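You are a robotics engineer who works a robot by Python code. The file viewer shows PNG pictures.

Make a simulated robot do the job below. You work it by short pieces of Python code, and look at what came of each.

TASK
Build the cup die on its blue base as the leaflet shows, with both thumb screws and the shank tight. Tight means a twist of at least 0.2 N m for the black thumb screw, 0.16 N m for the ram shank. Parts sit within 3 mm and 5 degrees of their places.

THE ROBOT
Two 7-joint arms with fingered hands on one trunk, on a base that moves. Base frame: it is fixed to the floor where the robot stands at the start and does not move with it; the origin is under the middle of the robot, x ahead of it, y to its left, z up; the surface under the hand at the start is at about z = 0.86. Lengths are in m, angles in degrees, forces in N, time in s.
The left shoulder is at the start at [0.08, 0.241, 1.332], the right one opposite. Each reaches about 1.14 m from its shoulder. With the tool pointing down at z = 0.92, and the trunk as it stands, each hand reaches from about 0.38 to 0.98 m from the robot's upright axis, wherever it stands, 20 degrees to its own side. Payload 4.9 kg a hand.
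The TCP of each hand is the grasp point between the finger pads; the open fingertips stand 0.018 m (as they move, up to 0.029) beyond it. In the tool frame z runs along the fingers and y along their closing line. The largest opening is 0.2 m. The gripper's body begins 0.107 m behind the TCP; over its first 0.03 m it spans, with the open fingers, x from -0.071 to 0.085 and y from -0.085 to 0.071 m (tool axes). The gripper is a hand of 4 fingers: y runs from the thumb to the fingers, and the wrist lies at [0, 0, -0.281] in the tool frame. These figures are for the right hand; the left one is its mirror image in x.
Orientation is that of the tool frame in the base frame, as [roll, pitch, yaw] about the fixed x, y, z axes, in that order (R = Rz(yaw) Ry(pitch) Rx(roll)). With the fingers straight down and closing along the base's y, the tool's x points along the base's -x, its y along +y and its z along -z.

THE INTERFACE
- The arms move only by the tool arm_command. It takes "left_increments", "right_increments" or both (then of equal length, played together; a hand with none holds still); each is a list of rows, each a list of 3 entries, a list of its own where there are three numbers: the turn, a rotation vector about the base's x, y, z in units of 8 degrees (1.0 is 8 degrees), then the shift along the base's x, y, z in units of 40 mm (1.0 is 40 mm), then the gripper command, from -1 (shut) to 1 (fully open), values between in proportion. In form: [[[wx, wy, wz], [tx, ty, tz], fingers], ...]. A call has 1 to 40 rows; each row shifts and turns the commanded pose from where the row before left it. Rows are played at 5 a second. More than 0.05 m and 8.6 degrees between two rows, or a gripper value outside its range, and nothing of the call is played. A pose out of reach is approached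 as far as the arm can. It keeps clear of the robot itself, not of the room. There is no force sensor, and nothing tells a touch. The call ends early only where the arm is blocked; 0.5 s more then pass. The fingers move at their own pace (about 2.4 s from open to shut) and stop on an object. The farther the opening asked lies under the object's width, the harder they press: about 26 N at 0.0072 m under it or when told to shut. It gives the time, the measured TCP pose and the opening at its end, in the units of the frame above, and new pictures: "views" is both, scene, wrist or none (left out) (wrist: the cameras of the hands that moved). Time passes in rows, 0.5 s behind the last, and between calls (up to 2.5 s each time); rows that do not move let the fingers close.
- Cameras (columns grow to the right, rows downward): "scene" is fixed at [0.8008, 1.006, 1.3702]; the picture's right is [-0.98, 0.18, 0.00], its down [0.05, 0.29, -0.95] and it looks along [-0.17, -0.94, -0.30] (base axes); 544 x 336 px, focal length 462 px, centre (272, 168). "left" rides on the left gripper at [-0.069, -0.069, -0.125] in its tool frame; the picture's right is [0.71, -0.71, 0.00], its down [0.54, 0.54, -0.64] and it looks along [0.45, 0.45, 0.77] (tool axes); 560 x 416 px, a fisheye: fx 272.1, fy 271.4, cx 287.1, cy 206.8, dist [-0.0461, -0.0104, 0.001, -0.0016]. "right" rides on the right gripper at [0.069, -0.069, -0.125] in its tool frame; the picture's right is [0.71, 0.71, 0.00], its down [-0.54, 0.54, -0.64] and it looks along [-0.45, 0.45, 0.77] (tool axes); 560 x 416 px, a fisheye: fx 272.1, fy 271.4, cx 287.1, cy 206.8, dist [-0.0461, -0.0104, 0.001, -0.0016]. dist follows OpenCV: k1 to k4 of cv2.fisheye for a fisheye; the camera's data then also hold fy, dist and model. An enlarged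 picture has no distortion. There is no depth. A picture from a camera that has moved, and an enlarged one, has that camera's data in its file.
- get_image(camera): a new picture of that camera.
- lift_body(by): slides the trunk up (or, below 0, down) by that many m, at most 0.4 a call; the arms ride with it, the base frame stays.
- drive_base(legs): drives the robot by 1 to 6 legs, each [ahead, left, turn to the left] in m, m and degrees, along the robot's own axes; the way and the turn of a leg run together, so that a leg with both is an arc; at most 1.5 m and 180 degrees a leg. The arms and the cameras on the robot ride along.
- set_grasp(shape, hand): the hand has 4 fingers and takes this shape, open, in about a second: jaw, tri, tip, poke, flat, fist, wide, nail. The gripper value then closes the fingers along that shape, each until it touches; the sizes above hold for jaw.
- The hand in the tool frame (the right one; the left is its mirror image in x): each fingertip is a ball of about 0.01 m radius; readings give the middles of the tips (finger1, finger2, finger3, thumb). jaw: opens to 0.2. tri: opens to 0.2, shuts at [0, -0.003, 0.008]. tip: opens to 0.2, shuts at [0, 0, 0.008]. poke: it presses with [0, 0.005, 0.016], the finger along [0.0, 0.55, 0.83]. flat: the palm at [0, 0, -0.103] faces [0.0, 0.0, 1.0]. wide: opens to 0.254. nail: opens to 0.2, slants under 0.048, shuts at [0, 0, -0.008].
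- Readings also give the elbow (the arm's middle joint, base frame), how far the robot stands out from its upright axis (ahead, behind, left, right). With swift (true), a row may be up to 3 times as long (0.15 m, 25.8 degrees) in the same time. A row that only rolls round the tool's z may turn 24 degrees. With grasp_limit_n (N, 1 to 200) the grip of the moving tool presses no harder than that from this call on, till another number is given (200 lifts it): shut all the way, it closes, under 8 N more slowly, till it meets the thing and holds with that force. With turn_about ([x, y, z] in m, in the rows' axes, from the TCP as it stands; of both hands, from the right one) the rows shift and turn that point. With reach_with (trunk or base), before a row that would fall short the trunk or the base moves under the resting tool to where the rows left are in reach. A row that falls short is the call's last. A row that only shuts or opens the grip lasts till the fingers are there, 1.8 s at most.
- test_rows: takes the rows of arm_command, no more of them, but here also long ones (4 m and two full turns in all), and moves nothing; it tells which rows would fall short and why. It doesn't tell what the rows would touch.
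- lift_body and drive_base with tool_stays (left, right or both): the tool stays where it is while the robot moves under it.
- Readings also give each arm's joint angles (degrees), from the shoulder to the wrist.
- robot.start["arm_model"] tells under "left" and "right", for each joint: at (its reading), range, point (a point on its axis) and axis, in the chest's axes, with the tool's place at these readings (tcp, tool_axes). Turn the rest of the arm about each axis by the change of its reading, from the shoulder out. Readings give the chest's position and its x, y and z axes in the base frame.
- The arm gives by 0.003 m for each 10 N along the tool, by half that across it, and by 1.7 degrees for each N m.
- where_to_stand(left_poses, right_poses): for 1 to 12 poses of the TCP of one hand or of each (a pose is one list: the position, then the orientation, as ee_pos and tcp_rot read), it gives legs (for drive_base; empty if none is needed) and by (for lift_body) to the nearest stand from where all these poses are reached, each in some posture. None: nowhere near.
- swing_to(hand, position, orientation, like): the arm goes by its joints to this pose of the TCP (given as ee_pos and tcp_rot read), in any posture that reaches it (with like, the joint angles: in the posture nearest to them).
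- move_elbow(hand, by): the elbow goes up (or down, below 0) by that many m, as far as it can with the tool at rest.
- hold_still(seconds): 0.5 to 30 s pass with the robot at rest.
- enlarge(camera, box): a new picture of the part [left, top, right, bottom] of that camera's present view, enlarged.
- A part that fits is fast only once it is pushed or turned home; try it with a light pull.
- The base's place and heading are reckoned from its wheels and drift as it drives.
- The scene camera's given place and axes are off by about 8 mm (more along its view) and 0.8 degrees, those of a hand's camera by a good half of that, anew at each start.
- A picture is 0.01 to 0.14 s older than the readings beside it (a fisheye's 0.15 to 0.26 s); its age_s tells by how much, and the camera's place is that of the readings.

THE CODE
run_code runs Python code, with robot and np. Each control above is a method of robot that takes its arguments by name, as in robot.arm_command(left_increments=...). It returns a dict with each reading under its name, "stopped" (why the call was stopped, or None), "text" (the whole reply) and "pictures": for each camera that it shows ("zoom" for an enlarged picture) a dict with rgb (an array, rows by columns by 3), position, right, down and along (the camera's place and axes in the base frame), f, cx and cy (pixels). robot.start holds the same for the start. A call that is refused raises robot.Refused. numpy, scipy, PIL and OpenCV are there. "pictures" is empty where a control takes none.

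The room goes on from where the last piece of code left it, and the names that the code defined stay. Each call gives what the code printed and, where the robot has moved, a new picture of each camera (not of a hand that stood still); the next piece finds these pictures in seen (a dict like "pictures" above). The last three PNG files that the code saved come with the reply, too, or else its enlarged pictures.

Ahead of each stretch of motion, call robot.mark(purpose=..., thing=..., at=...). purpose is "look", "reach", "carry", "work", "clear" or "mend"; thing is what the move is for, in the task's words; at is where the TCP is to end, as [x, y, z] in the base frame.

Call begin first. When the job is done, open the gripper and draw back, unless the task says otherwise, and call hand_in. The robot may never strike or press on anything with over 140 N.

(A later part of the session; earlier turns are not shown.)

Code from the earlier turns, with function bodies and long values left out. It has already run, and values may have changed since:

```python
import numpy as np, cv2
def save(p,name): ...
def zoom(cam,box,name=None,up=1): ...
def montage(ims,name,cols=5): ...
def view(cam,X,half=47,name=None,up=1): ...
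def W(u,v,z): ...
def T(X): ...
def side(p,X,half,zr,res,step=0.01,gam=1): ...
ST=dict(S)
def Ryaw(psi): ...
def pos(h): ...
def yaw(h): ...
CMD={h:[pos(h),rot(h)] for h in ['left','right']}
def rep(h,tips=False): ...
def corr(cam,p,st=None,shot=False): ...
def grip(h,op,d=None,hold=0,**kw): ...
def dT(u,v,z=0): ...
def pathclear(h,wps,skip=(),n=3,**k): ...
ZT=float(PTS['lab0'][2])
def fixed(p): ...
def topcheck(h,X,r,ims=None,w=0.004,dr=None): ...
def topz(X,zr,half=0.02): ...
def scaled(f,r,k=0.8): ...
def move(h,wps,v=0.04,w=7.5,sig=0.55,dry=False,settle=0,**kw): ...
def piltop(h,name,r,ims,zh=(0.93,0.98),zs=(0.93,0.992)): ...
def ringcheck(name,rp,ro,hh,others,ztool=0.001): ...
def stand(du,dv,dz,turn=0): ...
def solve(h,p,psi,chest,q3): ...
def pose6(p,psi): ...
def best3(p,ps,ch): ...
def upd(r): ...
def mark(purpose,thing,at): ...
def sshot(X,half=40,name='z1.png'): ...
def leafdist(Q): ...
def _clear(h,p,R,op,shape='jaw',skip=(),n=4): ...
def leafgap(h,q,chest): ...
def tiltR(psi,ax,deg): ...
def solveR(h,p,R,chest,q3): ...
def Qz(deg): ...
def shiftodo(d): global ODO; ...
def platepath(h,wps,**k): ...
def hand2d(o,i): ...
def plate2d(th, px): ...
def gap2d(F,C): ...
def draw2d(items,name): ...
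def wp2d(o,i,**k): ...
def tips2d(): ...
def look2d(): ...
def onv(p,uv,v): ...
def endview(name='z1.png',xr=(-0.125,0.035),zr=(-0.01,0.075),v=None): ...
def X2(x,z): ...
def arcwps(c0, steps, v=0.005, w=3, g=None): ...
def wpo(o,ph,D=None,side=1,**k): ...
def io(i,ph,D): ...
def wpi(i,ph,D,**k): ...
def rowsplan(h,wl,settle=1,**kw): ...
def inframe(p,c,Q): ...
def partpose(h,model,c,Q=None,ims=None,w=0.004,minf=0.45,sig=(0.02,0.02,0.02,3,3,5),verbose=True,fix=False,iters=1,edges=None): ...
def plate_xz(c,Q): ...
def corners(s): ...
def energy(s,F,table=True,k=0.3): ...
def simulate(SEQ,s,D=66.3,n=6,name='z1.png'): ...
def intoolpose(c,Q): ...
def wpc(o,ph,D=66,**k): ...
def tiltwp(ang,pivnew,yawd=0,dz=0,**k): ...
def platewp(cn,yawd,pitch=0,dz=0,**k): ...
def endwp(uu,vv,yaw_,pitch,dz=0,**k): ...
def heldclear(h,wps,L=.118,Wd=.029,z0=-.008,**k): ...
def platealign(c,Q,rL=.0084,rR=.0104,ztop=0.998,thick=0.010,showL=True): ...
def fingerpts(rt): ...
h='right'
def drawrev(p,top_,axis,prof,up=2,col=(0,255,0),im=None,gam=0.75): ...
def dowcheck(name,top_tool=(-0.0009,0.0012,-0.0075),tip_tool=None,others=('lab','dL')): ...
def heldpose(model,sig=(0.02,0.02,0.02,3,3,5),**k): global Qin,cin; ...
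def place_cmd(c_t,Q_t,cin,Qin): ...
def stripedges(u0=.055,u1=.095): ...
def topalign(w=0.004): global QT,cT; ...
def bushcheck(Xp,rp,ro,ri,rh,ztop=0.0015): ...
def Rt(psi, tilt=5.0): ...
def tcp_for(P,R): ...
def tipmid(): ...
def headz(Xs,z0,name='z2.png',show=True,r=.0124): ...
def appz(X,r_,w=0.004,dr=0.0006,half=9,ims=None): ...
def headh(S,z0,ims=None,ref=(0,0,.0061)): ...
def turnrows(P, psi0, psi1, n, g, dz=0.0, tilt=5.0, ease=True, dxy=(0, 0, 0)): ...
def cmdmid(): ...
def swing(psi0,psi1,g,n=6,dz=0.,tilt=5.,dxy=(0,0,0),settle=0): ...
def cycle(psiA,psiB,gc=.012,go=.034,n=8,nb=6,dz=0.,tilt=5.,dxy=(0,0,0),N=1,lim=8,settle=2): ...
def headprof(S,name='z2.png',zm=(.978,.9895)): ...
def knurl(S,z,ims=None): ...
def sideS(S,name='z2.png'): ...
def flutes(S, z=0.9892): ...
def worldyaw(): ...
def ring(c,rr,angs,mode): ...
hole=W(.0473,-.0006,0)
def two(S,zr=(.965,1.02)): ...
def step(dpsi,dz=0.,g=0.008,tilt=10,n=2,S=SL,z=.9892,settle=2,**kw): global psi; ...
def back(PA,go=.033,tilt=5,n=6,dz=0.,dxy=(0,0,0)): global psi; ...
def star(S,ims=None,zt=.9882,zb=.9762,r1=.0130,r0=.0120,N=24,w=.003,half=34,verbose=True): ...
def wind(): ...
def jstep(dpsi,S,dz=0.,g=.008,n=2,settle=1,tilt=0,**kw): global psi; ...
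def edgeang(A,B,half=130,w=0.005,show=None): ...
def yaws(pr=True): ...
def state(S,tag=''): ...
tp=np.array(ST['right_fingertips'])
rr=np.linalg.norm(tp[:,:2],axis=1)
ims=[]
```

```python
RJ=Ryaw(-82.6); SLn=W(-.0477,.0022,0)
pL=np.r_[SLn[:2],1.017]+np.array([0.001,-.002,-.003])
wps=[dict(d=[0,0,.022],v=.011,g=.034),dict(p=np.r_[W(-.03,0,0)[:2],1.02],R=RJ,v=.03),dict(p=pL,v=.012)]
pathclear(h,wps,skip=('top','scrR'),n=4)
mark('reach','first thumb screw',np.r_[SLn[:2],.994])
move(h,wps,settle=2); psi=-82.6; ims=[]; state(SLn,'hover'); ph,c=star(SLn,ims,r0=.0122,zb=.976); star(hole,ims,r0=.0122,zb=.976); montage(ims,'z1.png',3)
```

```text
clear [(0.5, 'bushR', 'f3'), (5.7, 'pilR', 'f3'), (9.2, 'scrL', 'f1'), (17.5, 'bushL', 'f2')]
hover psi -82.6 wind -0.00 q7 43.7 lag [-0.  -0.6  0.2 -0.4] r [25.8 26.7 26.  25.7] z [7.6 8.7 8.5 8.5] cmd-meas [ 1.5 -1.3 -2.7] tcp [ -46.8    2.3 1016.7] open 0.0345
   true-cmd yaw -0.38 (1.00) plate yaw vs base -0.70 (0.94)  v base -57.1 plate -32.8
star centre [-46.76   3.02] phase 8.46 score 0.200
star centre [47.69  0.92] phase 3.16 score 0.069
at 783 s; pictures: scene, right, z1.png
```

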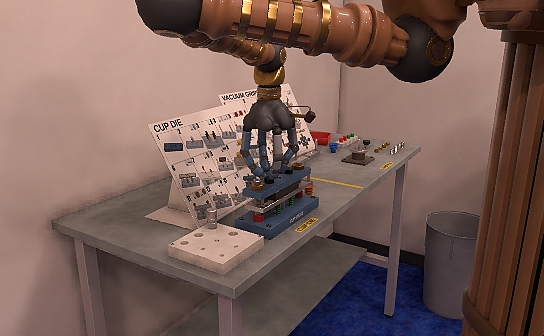

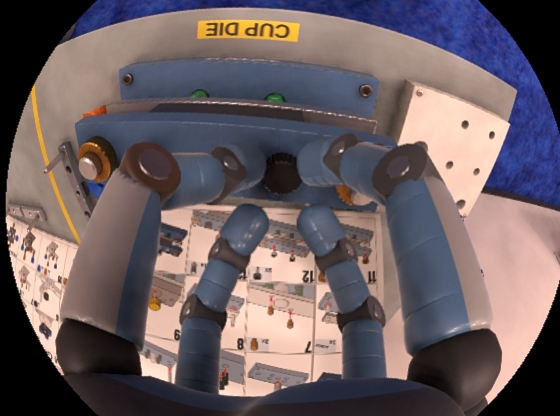

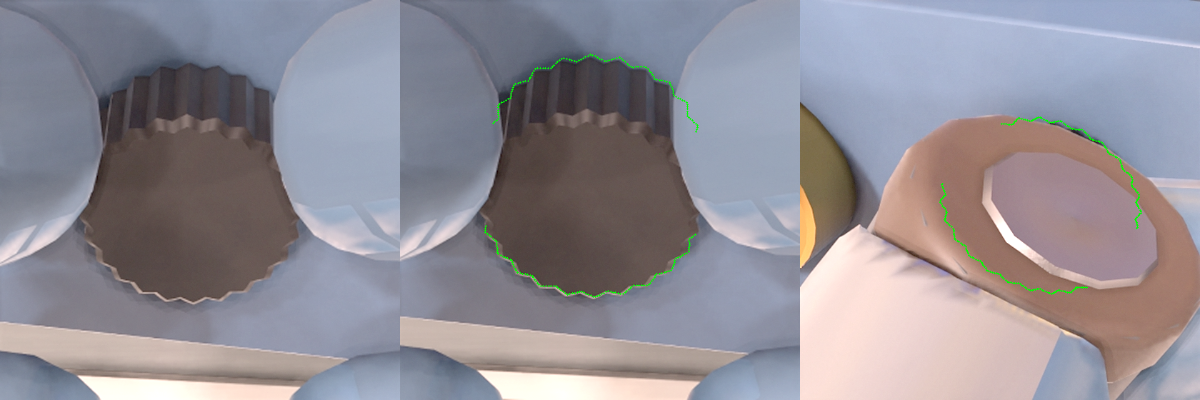

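```python
move(h,[dict(d=dT(0,.0005,.9941-CMD[h][0][2]),v=.007)],settle=1); ims=[]; y0=state(SLn,'open'); star(SLn,None,r0=.0122,zb=.976)
mark('work','first thumb screw',pos(h))
grip(h,.008,d=[0,0,-.003],hold=2,grasp_limit_n=26); state(SLn,'shut')
jstep(-7,SLn); jstep(-5,SLn); montage(ims,'z1.png',4)
```

```text
open psi -82.6 wind -0.00 q7 43.3 lag [-0.  -0.6  0.2 -0.4] r [25.8 26.7 26.  25.7] z [7.6 8.7 8.5 8.5] cmd-meas [ 0.4 -1.9 -4.2] tcp [-48.    3.2 998.3] open 0.0345
   true-cmd yaw -0.45 (1.00) plate yaw vs base -0.60 (0.82)  v base -56.6 plate -33.1
star centre [-47.2    3.01] phase 4.63 score 0.144
shut psi -82.6 wind 0.10 q7 43.4 lag [ 1.8 -0.2  0.3  0.6] r [19.9 19.4 19.7 20.3] z [5.8 5.6 6.  6.5] cmd-meas [ 0.5 -3.5 -2.5] tcp [-49.1   2.  993.6] open 0.0268
   true-cmd yaw -0.42 (1.00) plate yaw vs base -1.66 (0.73)  v base -57.9 plate -28.2
 psi -89.6 wind 0.30 q7 49.7 lag [ 3.   1.3  1.5 -0.1] r [16.  14.8 16.6 16.2] z [5.2 4.1 4.6 5.3] cmd-meas [ 0.9 -2.5 -2.3] tcp [-48.1   2.5 993.4] open 0.0266
   true-cmd yaw 0.32 (0.97) plate yaw vs base -1.49 (0.79)  v base -58.8 plate -30.4
 psi -94.6 wind 0.20 q7 54.8 lag [ 3.   2.3  2.1 -0.1] r [16.  16.3 16.4 16. ] z [5.2 3.8 3.4 5. ] cmd-meas [ 1.  -2.4 -2.4] tcp [-48.    2.4 993.5] open 0.0264
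   true-cmd yaw -0.29 (0.99) plate yaw vs base -1.78 (0.69)  v base -58.3 plate -27.0
at 787 s; pictures: scene, right, z1.png
```

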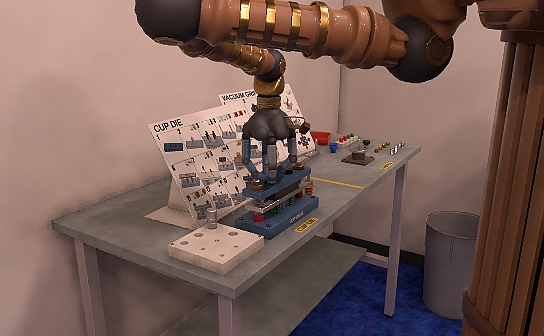

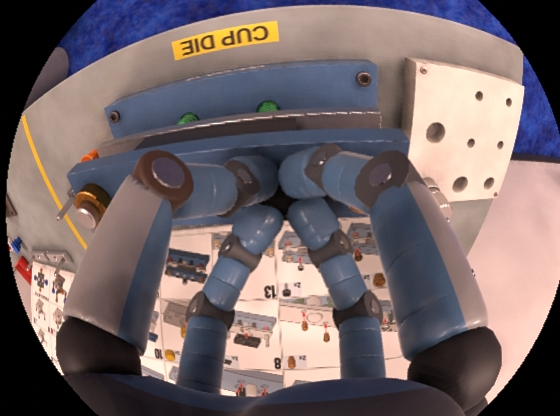

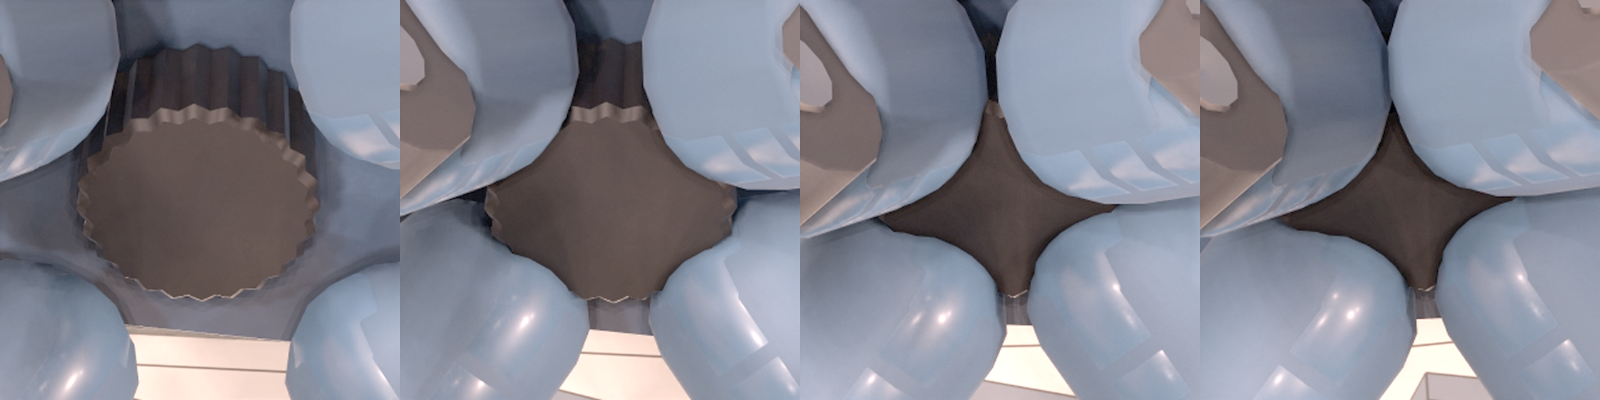

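```python
jstep(-6,SLn,settle=2); montage(ims,'z1.png',5); upd(robot.get_image(camera='scene')); X=np.r_[SLn[:2],.98]; save(side(view('scene',X,24),X,0.06,(.955,1.015),0.00012,0.005,0.55),'z2.png')
```

```text
psi -100.6 wind 0.10 q7 61.1 lag [-0.4  0.1  1.  -0. ] r [14.2 13.4 16.4 12.5] z [4.2 2.9 4.9 2.7] cmd-meas [ 0.2 -2.7 -7.7] tcp [-48.7   2.8 998.8] open 0.0259
   true-cmd yaw 0.07 (1.00) plate yaw vs base -0.78 (0.80)  v base -56.7 plate -32.2
at 788 s; pictures: scene, right, z1.png, z2.png
```

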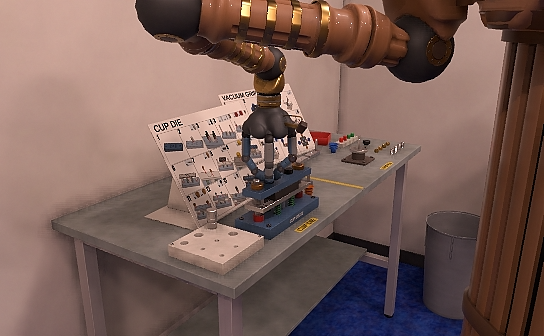

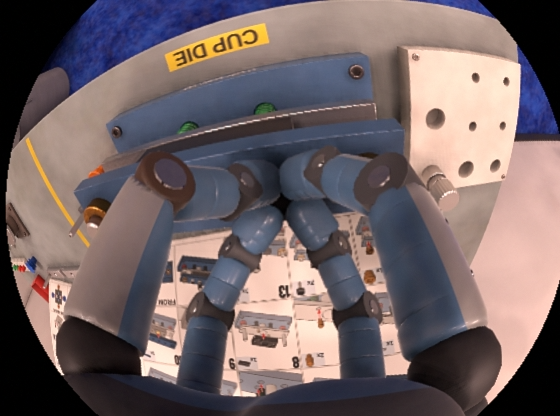

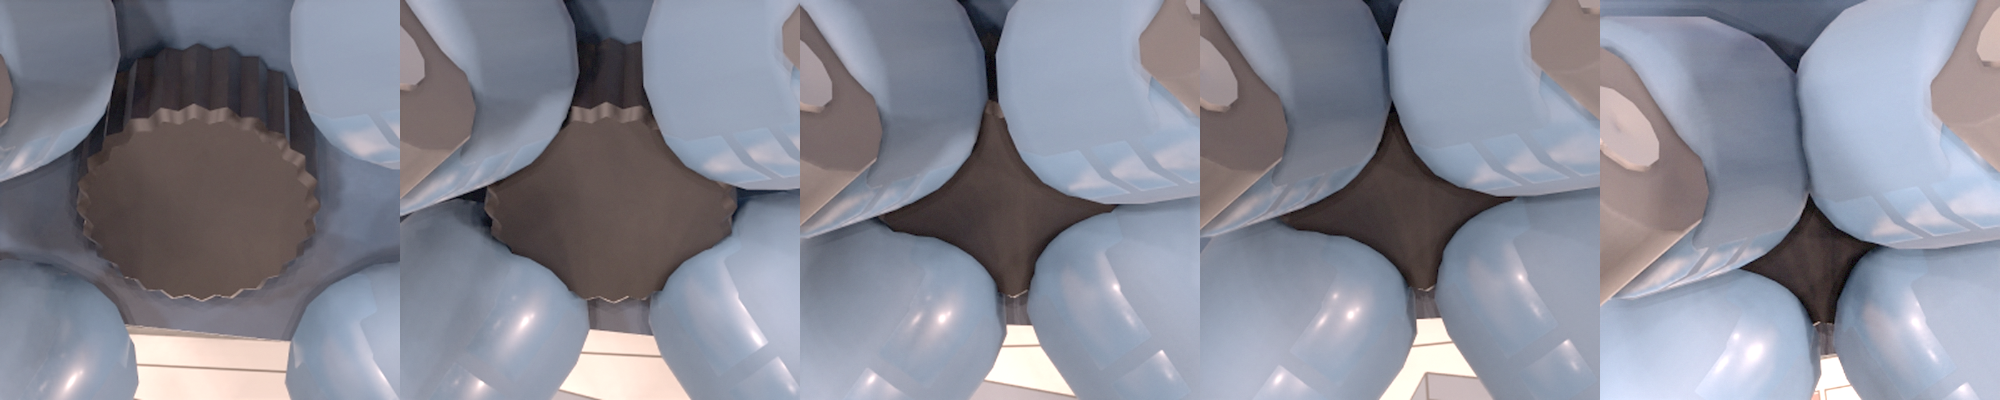

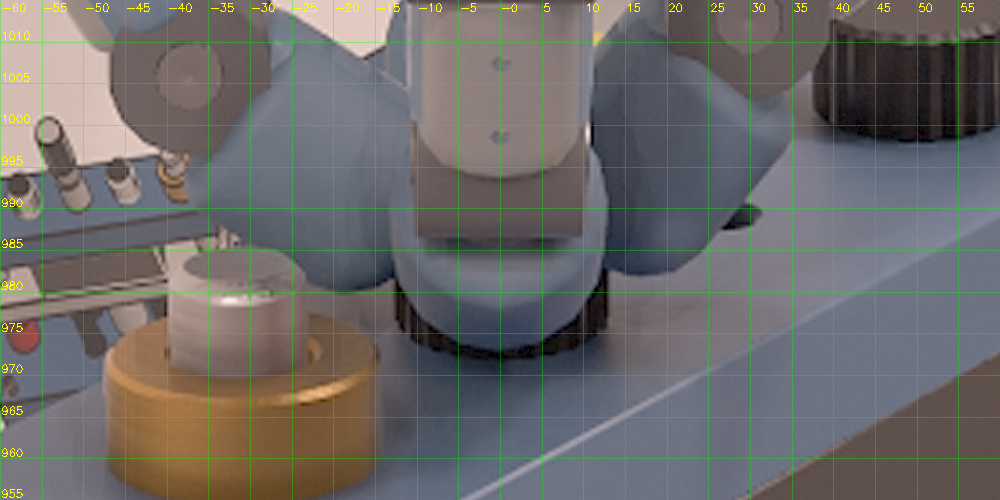

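```python
mark('clear','first thumb screw',np.r_[SLn[:2],1.017])
move(h,[dict(d=[0,0,.006],g=.034,n=3),dict(p=pL,R=RJ,v=.012,w=8)],settle=3); psi=-82.6
def tabyaw():
    a,l=edgeang(W(-.2,-.11,ZT),W(.15,-.11,ZT),170,w=.008); return round(((yaw(h)-a-psi+180)%360)-180,2),round(l['frac'],2)
ims=[]; state(SLn,'hover'); print(tabyaw()); ph,c=star(SLn,ims,r0=.0122,zb=.976); montage(ims,'z1.png',3)
import glob,os; fs=sorted(glob.glob('*_zoom.png')); print(len(fs),fs[-5:],os.getcwd())
```

```text
hover psi -82.6 wind -0.30 q7 44.1 lag [0.3 0.  0.  0.3] r [27.7 27.6 27.7 26.9] z [7.5 7.7 9.1 7.7] cmd-meas [ 1.2 -3.8 -3. ] tcp [-4.890e+01  8.000e-01  1.017e+03] open 0.0339
   true-cmd yaw -0.68 (1.00) plate yaw vs base -1.65 (0.87)  v base -58.8 plate -29.4
(np.float64(-0.02), 1.0)
star centre [-48.45   1.64] phase 5.63 score 0.209
0 [] /workdir/runs/start0
at 791 s; pictures: scene, right, z1.png
```

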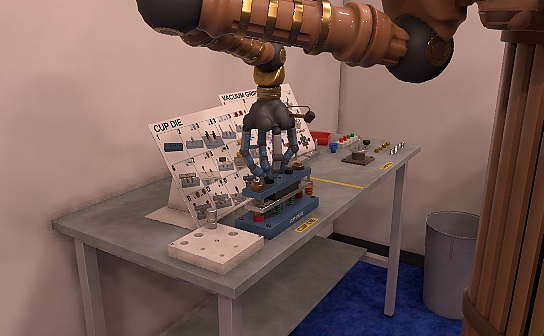

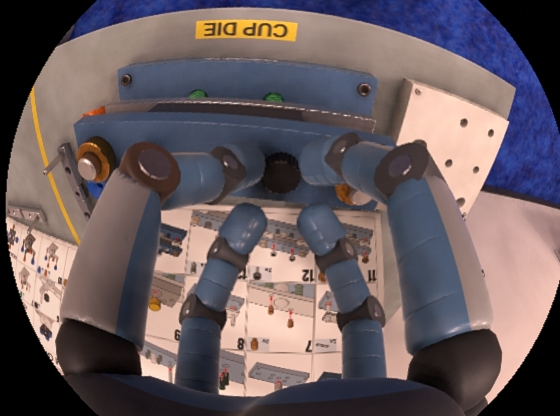

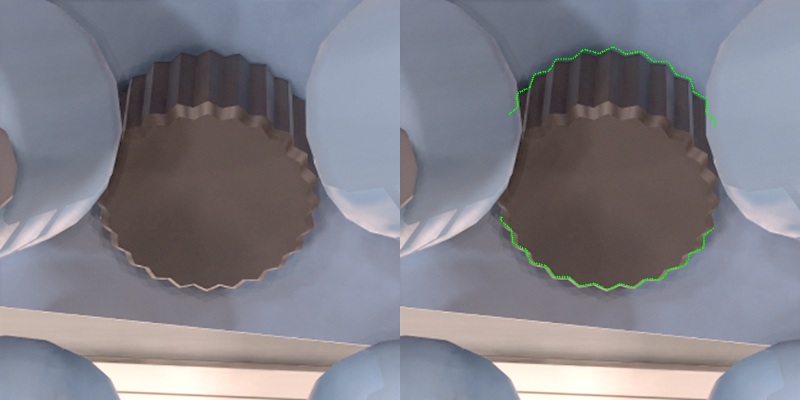

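```python
def state(S,tag=''):
    tp=np.array(ST['right_fingertips'])*1e3
    tan=[-tp[0,1],tp[1,0],tp[2,1],-tp[3,0]]
    upd(robot.get_image(camera='right')); y=tabyaw()
    print(tag,'psi %.1f wind %.2f q7 %.1f'%(psi,wind(),ST['right_joint angles'][6]),'true',y,'lag',np.round(tan,1),'r',np.linalg.norm(tp[:,:2],axis=1).round(1),'z',tp[:,2].round(1),'cmd-meas',((CMD[h][0]-pos(h))*1e3).round(1),'tcp',(T(pos(h))*1e3).round(1),'open',ST['right_opening'])
    p=view(h,np.r_[S[:2],.988],34); ims.append(cv2.resize(np.clip(255*(p['rgb']/max(np.percentile(p['rgb'],99),1))**.6,0,255).astype(np.uint8),(400,400)))
    return y[0]
ims=[]
mark('reach','first thumb screw',np.r_[SLn[:2],.994])
move(h,[dict(d=dT(.0005,.0008,.9935-CMD[h][0][2]),v=.008)],settle=1); y0=state(SLn,'open')
mark('work','first thumb screw',pos(h))
P=cmdmid()+[0,0,-.004]; R=Rt(psi,0)
wl=[dict(p=tcp_for(P,R),R=R,g=.034),dict(p=tcp_for(P,R),R=R,g=.008)]+turnrows(P,psi,psi-14,3,.008,-.003,0,ease=False)
rowsplan(h,wl,settle=1,grasp_limit_n=26); psi-=14
y1=state(SLn,'twist'); montage(ims,'z1.png')
```

```text
open psi -82.6 wind -0.30 q7 43.5 true (np.float64(-0.01), 1.0) lag [0.3 0.  0.  0.3] r [27.7 27.6 27.7 26.9] z [7.5 7.7 9.1 7.7] cmd-meas [ 0.5 -2.4 -3.5] tcp [-47.9   3.1 997. ] open 0.0337
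twist psi -96.6 wind 0.50 q7 56.5 true (np.float64(2.08), 1.0) lag [ 4.4  4.1  3.1 -0.3] r [16.8 16.5 16.2 15.9] z [5.3 5.3 5.7 4.3] cmd-meas [-0.2 -2.5 -6.3] tcp [-48.4   3.5 992.8] open 0.0239
at 793 s; pictures: scene, right, z1.png
```

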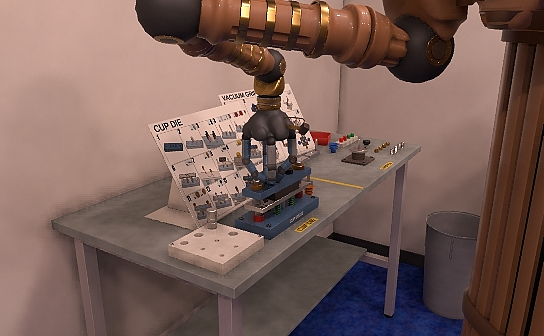

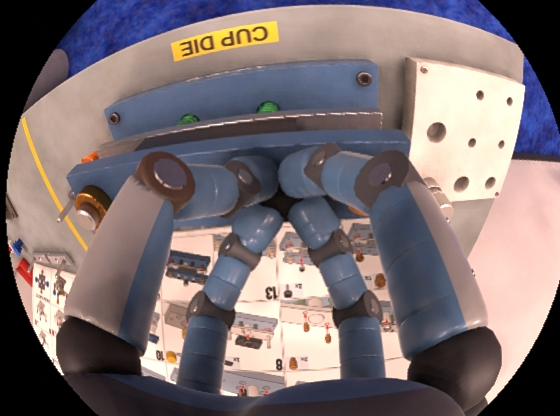

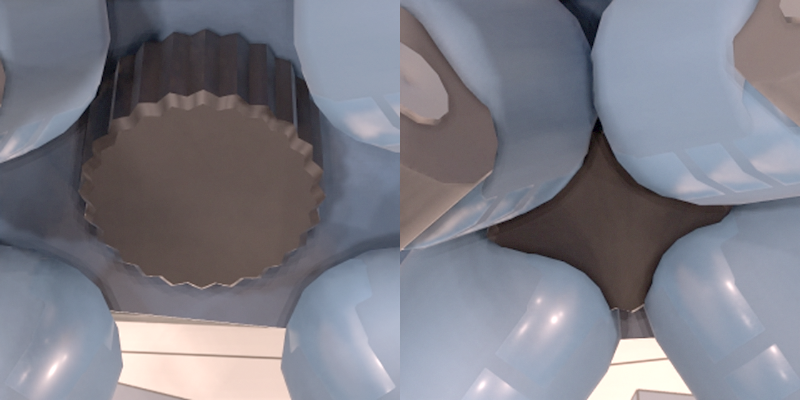

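```python
y2=jstep(-6,SLn,dz=-.001,settle=2); montage(ims,'z1.png')
```

```text
psi -102.6 wind 0.10 q7 62.8 true (np.float64(0.33), 1.0) lag [ 5.8  5.9  8.1 -0.3] r [12.8 14.5 19.4 15.9] z [1.7 2.8 4.3 4.3] cmd-meas [-0.9 -3.9 -7.9] tcp [-49.9   3.1 993.4] open 0.024
at 794 s; pictures: scene, right, z1.png
```

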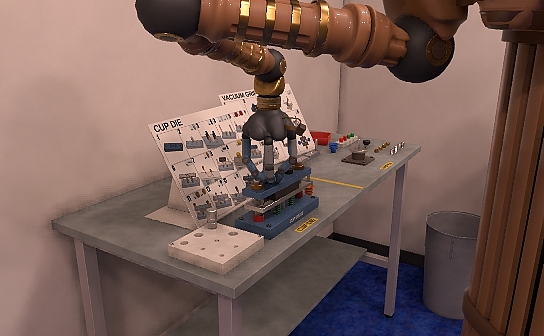

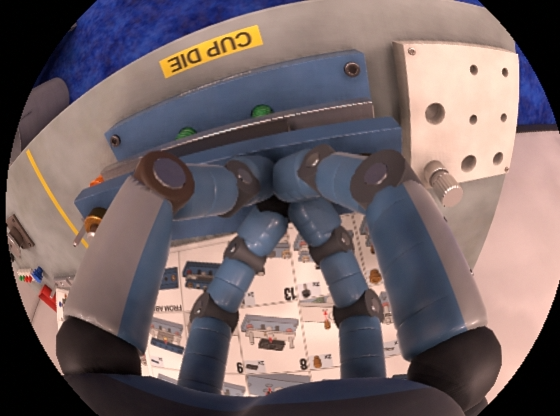

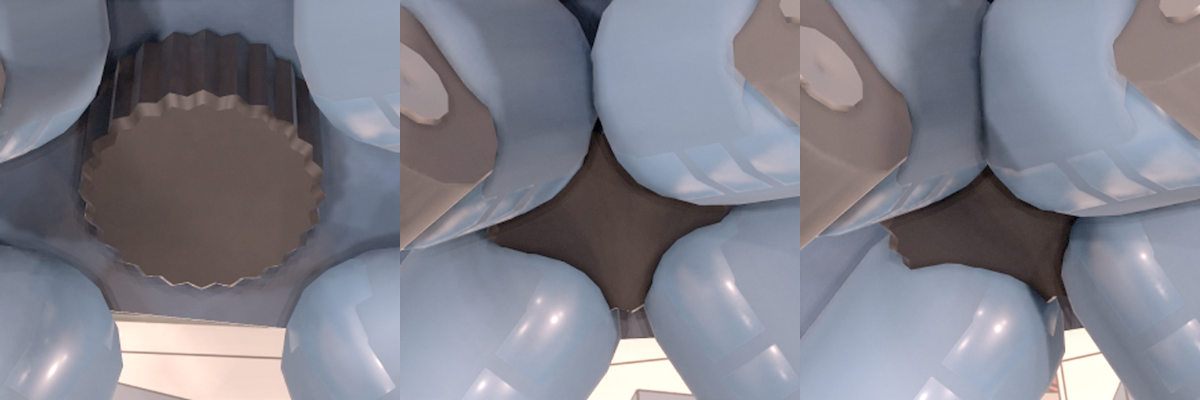

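```python
mark('clear','first thumb screw',np.r_[SLn[:2],1.017])
move(h,[dict(d=[0,0,.007],g=.034,n=3),dict(d=[0,0,.008],n=2),dict(p=pL,R=RJ,v=.012,w=8)],settle=3); psi=-82.6
ims=[]; state(SLn,'hover'); ph,c=star(SLn,ims,r0=.0122,zb=.976); montage(ims,'z1.png',3); upd(robot.get_image(camera='scene')); sshot(W(0,0,.95),60,'z2.png')
```

```text
hover psi -82.6 wind -0.00 q7 43.9 true (np.float64(0.36), 1.0) lag [-0.6  0.2 -0.2 -0. ] r [25.9 25.9 25.5 26.4] z [8.3 7.7 8.2 7.9] cmd-meas [ 0.6 -2.9 -4.2] tcp [ -48.6    1.8 1018.2] open 0.0336
star centre [-46.96   3.42] phase 6.43 score 0.206
at 797 s; pictures: scene, right, z1.png, z2.png
```

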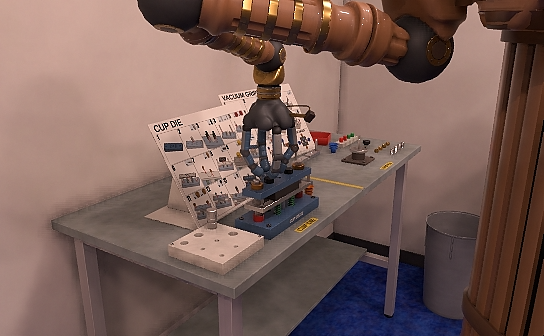

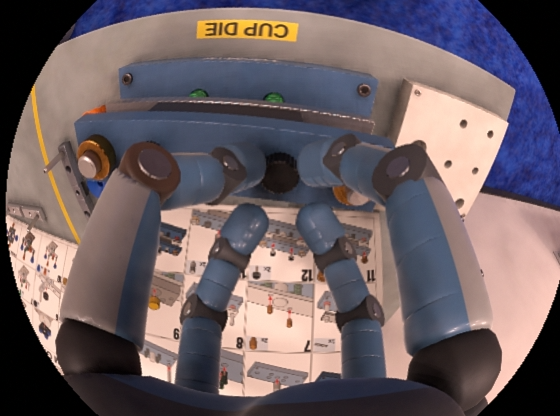

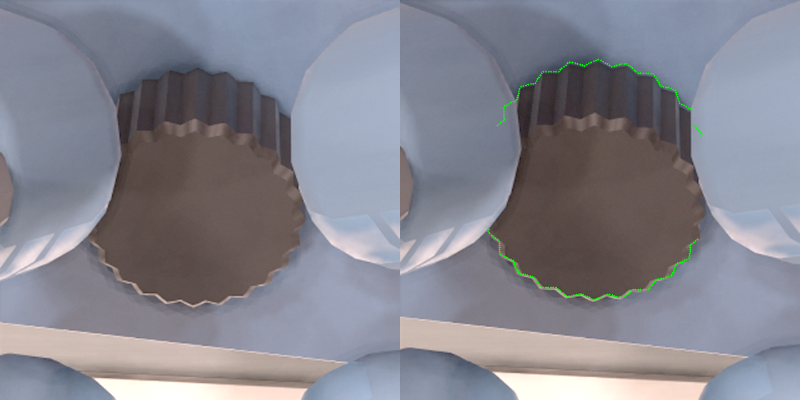

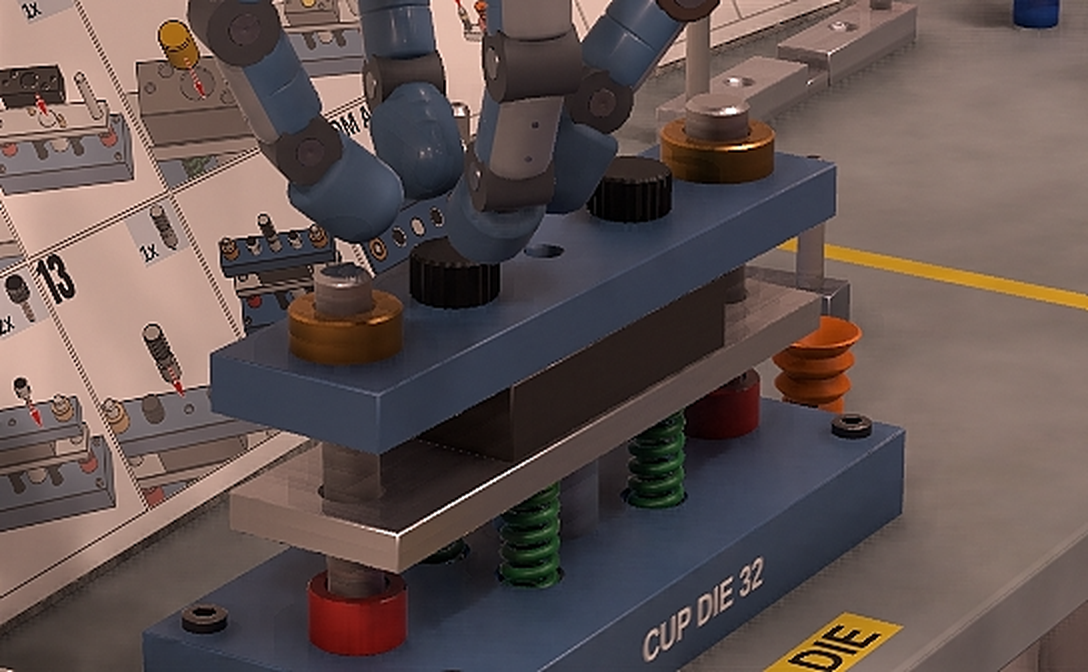

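```python
ims=[]
mark('reach','first thumb screw',np.r_[SLn[:2],.994])
move(h,[dict(d=dT(.0014,.0012,.9945-CMD[h][0][2]),v=.008)],settle=2); y0=state(SLn,'open'); ph0,c=star(SLn,ims,r0=.0122,zb=.976)
print('head-tcp',((T(c)-T(pos(h)))*1e3).round(1)); montage(ims,'z1.png'); upd(robot.get_image(camera='scene')); sideS(SLn)
```

```text
open psi -82.6 wind -0.10 q7 43.3 true (np.float64(0.19), 1.0) lag [-0.6  0.2 -0.2 -0. ] r [25.9 25.9 25.5 26.4] z [8.3 7.7 8.2 7.9] cmd-meas [-0.2 -2.6 -3.5] tcp [-47.5   3.9 998. ] open 0.0336
star centre [-48.05   2.74] phase 6.92 score 0.151
head-tcp [-0.5 -1.1 -9.8]
at 798 s; pictures: scene, right, z1.png, z2.png
```

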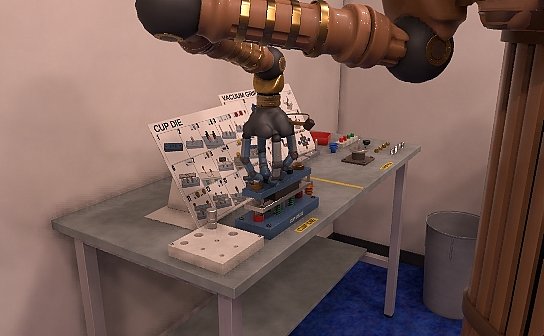

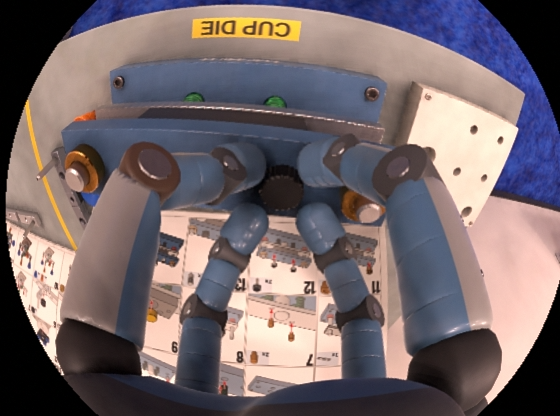

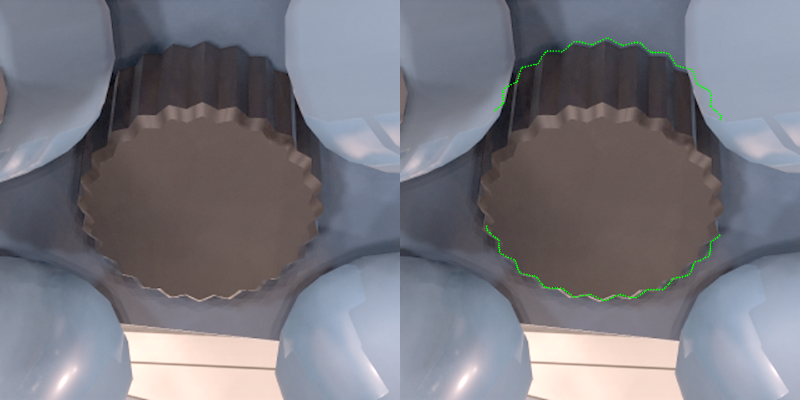

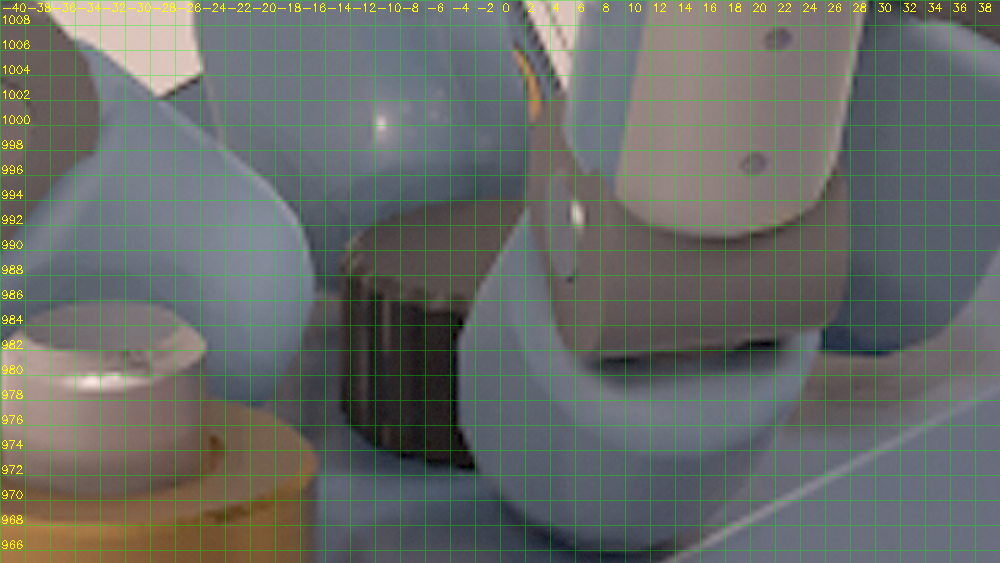

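```python
ims=[]
mark('work','first thumb screw',pos(h))
P=cmdmid()+dT(-.0003,-.0005,-.0035); R=Rt(psi,0)
wl=[dict(p=tcp_for(P,R),R=R,g=.0336),dict(p=tcp_for(P,R),R=R,g=.008)]+turnrows(P,psi,psi-11,3,.008,-.0012,0,ease=False)
rowsplan(h,wl,settle=3,grasp_limit_n=26); psi-=11
y1=state(SLn,'twist')
def holding(): 
    tp=np.array(ST['right_fingertips'])*1e3; return np.linalg.norm(tp[:,:2],axis=1).min()>14.7 and (pos(h)[2]*1e3-tp[:,2].min())<990.3
for k in range(2):
    if not holding() or y1-y0>0.8: break
    y1=jstep(-4,SLn,n=1,settle=2)
montage(ims,'z1.png')
```

```text
twist psi -93.6 wind 0.40 q7 53.4 true (np.float64(0.56), 0.97) lag [3.  3.1 2.5 0.5] r [16.5 16.3 16.8 17.4] z [5.3 5.  4.7 4.9] cmd-meas [ 0.8 -1.3 -3.3] tcp [-46.2   3.5 993.1] open 0.0245
 psi -97.6 wind 0.40 q7 57.3 true (np.float64(0.86), 1.0) lag [-1.   1.   2.   0.3] r [14.8 15.  17.1 15.8] z [3.4 4.8 6.5 4.7] cmd-meas [-0.9 -2.9 -4.7] tcp [-48.6   3.7 994.5] open 0.0247
at 802 s; pictures: scene, right, z1.png
```

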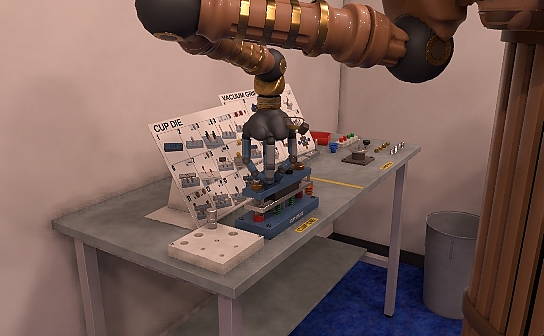

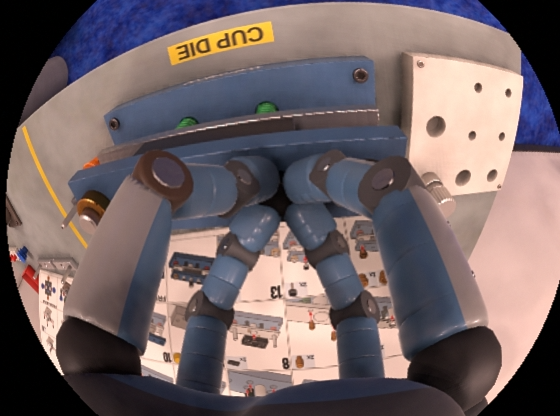

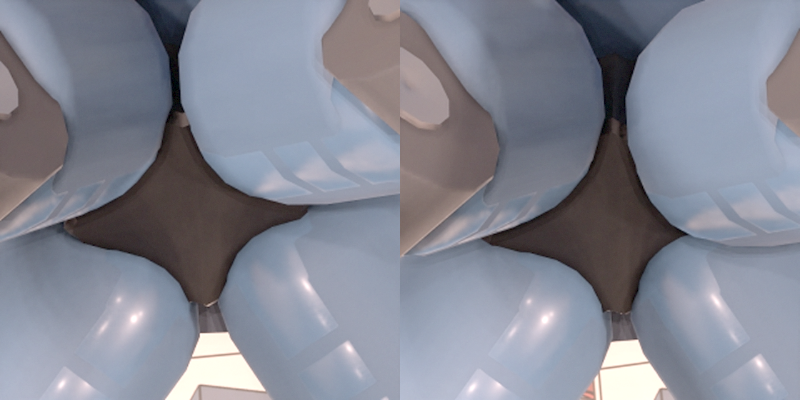

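```python
mark('clear','first thumb screw',np.r_[SLn[:2],1.03])
grip(h,.033,hold=2); y2=state(SLn,'open')
move(h,[dict(d=[0,0,.026],v=.011,g=.036)],settle=2); y3=state(SLn,'up'); ph,c=star(SLn,ims,r0=.0122,zb=.976); montage(ims,'z1.png',3)
```

```text
open psi -97.6 wind 0.10 q7 57.6 true (np.float64(0.33), 1.0) lag [-0.6  0.9  2.3  0.2] r [21.1 21.5 23.4 22.6] z [6.4 5.9 6.5 5.4] cmd-meas [ 0.9 -2.6 -3.1] tcp [-47.1   2.6 992.9] open 0.0336
up psi -97.6 wind 0.10 q7 58.4 true (np.float64(0.34), 1.0) lag [-0.2 -0.4 -0.1 -0.2] r [27.7 27.4 26.8 27.4] z [8.7 7.6 7.9 7.8] cmd-meas [ 1.3 -2.3 -3.5] tcp [ -46.6    2.5 1019.3] open 0.0351
star centre [-45.95   2.78] phase 4.36 score 0.215
at 805 s; pictures: scene, right, z1.png
```

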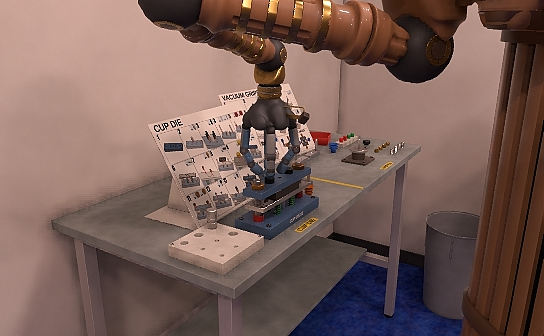

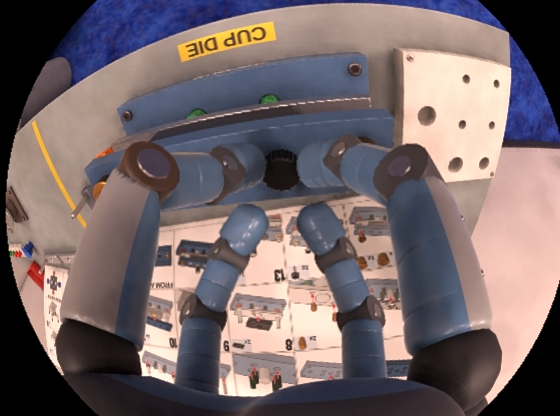

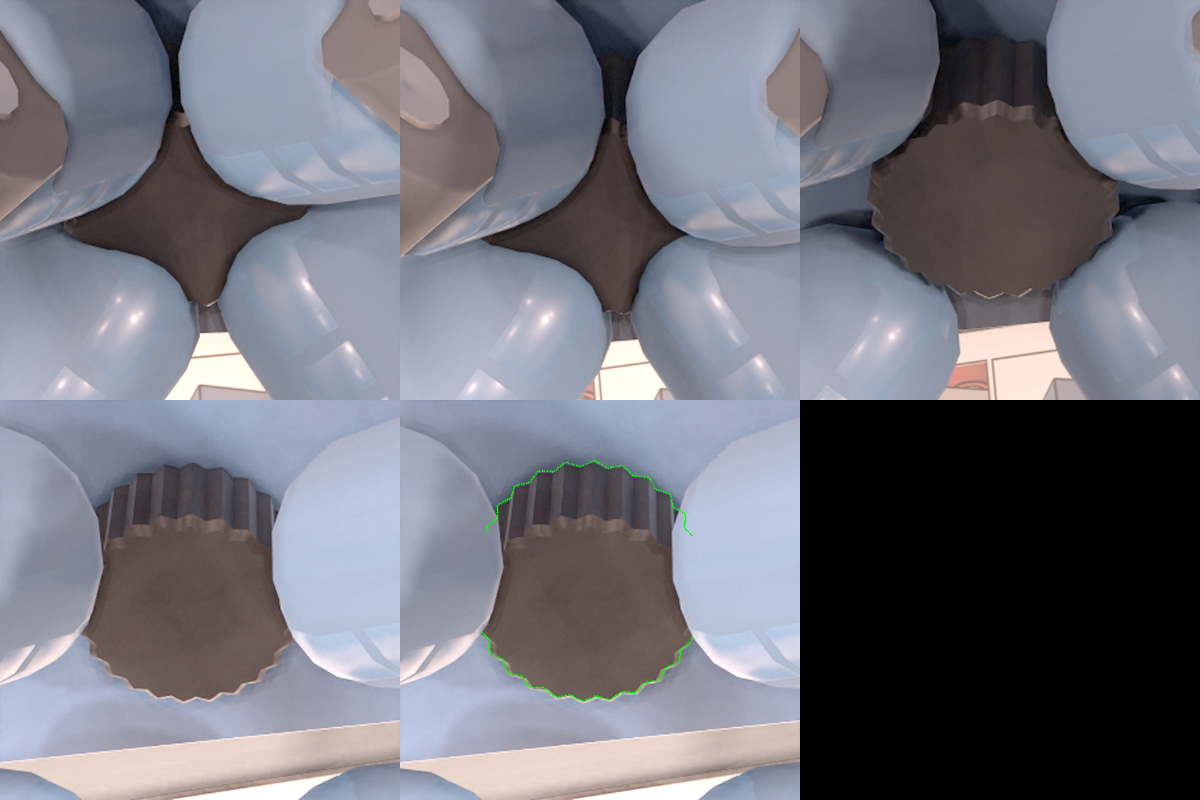

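```python
upd(robot.get_image(camera='scene')); SH=W(-.1953,.0759,0)
X=np.r_[SH[:2],.915]; save(side(view('scene',X,22),X,0.03,(.88,.95),0.0001,0.005,0.7),'z1.png')
p=corr('scene',zoom('scene',[205,170,285,220],None,1)); save(cv2.resize(p['rgb'],None,fx=2,fy=2,interpolation=cv2.INTER_CUBIC),'z2.png')
save(view(h,np.r_[SH[:2],.92],30),'z3.png')
```

```text
at 805 s; pictures: z1.png, z2.png, z3.png
```

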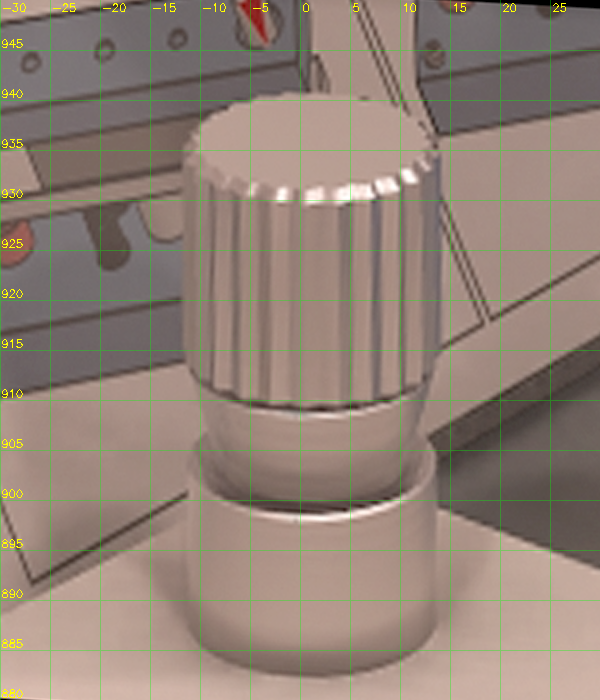

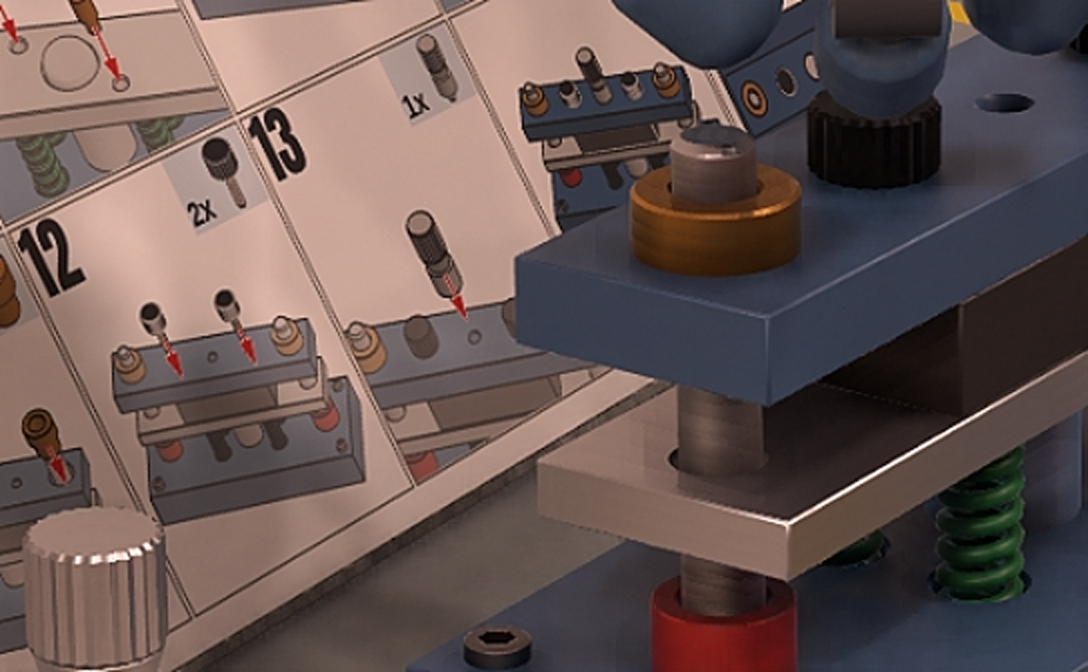

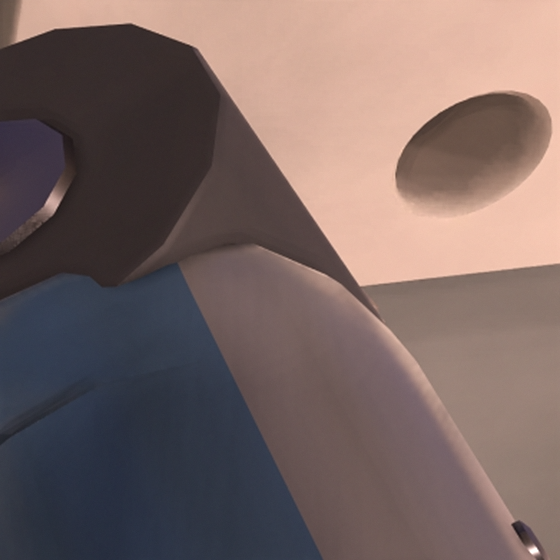

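```python
psi=9.4; R=Ryaw(psi)
pS=np.r_[SH[:2],.968]+np.array([0.001,-.0035,-.0035])
wps=[dict(p=W(-.06,.008,1.045),R=Ryaw(-85),v=.02,g=.04),dict(p=W(-.17,.06,1.045),R=Ryaw(-25),g=.046),dict(p=np.r_[pS[:2],1.0],R=Ryaw(2)),dict(p=pS,R=R,v=.02)]
assert pathclear(h,wps,n=5,w=8)>6
mark('reach','ram shank',np.r_[SH[:2],.932])
move(h,wps,w=8,settle=2); rep(h,True)
upd(robot.get_image(camera='right')); ims=[]; f=topcheck(h,np.r_[SH[:2],.9358],.0123,ims,w=.006,dr=.0006)
upd(robot.get_image(camera='scene')); X=np.r_[SH[:2],.94]; ims.append(side(view('scene',X,30),X,0.05,(.905,.985),0.0002,0.005,0.7)); montage(ims,'z1.png')
```

```text
clear [(15.0, 'shank', 'f2'), (15.8, 'top', 'f1'), (16.8, 'pilL', 'f1'), (17.0, 'scrL', 'th'), (20.1, 'bushL', 'f1')]
t 808.8 right [ 0.7466 -0.0439  0.9678] T [-195.8   74.2  967.8] rpy [-179.8, 0.0, -170.8] psi 9.2 open 0.0457 cmd-meas [ 1.9 -5.1 -3.3] [0.2  0.03 0.2 ]
   q [-23.9, 101.5, 108.7, 127.7, 92.4, 68.3, -21.9] elbow [0.7876, 0.3371, 1.4053] chest z 1.3268
   tips [[33.2, -0.1, 8.5], [0.1, 33.0, 7.8], [-32.9, -0.2, 7.9], [-0.4, -32.6, 8.0]]
top [-194.66   75.03  935.8 ] dia 24.9 0.57 tool [ 0.37 -1.27 32.  ]
at 809 s; pictures: scene, right, z1.png
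```

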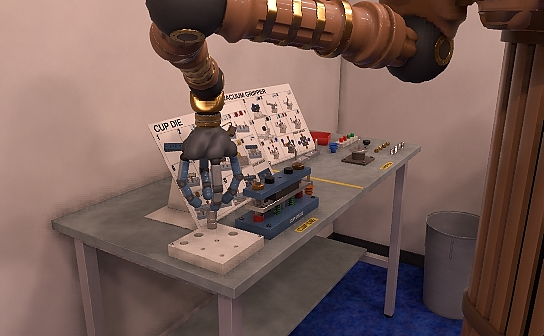

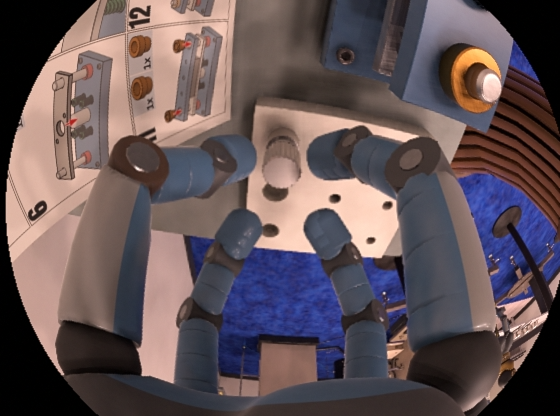

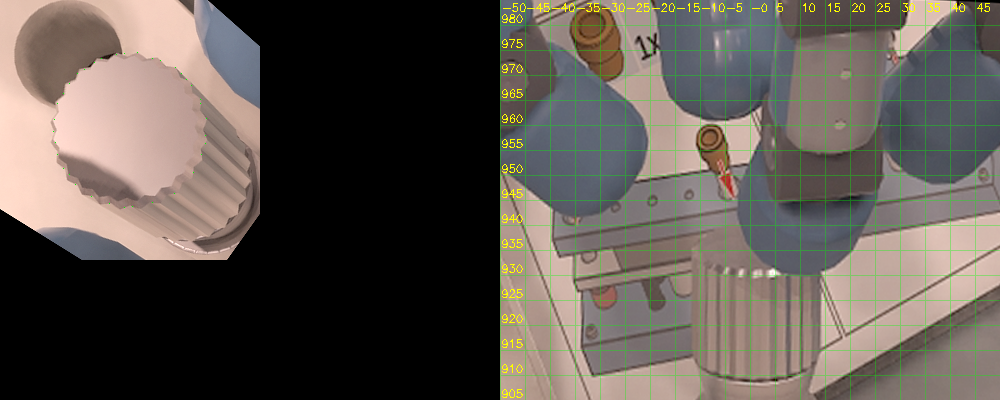

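```python
move(h,[dict(d=dT(.001,.0008,-.037),v=.012)],settle=1); rep(h)
upd(robot.get_image(camera='right')); ims=[]; f=topcheck(h,np.r_[SH[:2],.9358],.0123,ims,w=.006,dr=.0006)
e=(f['c']-pos(h))*[1,1,0]; print('offset',e*1e3)
grip(h,.010,d=e if np.linalg.norm(e)>.0012 else None,hold=2,grasp_limit_n=14); rep(h,True)
upd(robot.get_image(camera='right')); f=topcheck(h,np.r_[SH[:2],.9358],.0123,ims,w=.006,dr=.0006)
upd(robot.get_image(camera='scene')); X=np.r_[SH[:2],.92]; ims.append(side(view('scene',X,30),X,0.05,(.88,.96),0.0002,0.005,0.7)); montage(ims,'z1.png')
```

```text
t 810.1 right [ 0.7476 -0.0462  0.9317] T [-194.8   76.5  931.7] rpy [-179.9, 0.0, -170.8] psi 9.2 open 0.0457 cmd-meas [ 0.8 -4.  -4.2] [0.1  0.02 0.2 ]
   q [-22.6, 98.6, 112.5, 126.2, 96.6, 67.0, -22.8] elbow [0.7928, 0.3258, 1.3803] chest z 1.3268
top [-192.16   75.66  935.8 ] dia 23.96 0.54 tool [ 2.6  -0.97 -4.1 ]
offset [-2.40988239 -1.36764252  0.        ]
t 811.6 right [ 0.7455 -0.0478  0.9313] T [-192.2   76.   931.3] rpy [-179.8, 0.1, -170.8] psi 9.2 open 0.025 cmd-meas [ 0.5 -3.8 -3.8] [0.18 0.13 0.2 ]
   q [-22.4, 98.6, 112.4, 126.4, 96.7, 67.0, -23.2] elbow [0.7957, 0.3262, 1.3798] chest z 1.3268
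   tips [[18.5, 0.4, 6.0], [0.9, 20.5, 7.1], [-21.2, 0.3, 7.0], [0.4, -18.7, 7.1]]
top [-195.07   75.42  935.8 ] dia 24.01 0.68 tool [-1.91  2.21 -4.5 ]
at 812 s; pictures: scene, right, z1.png
```

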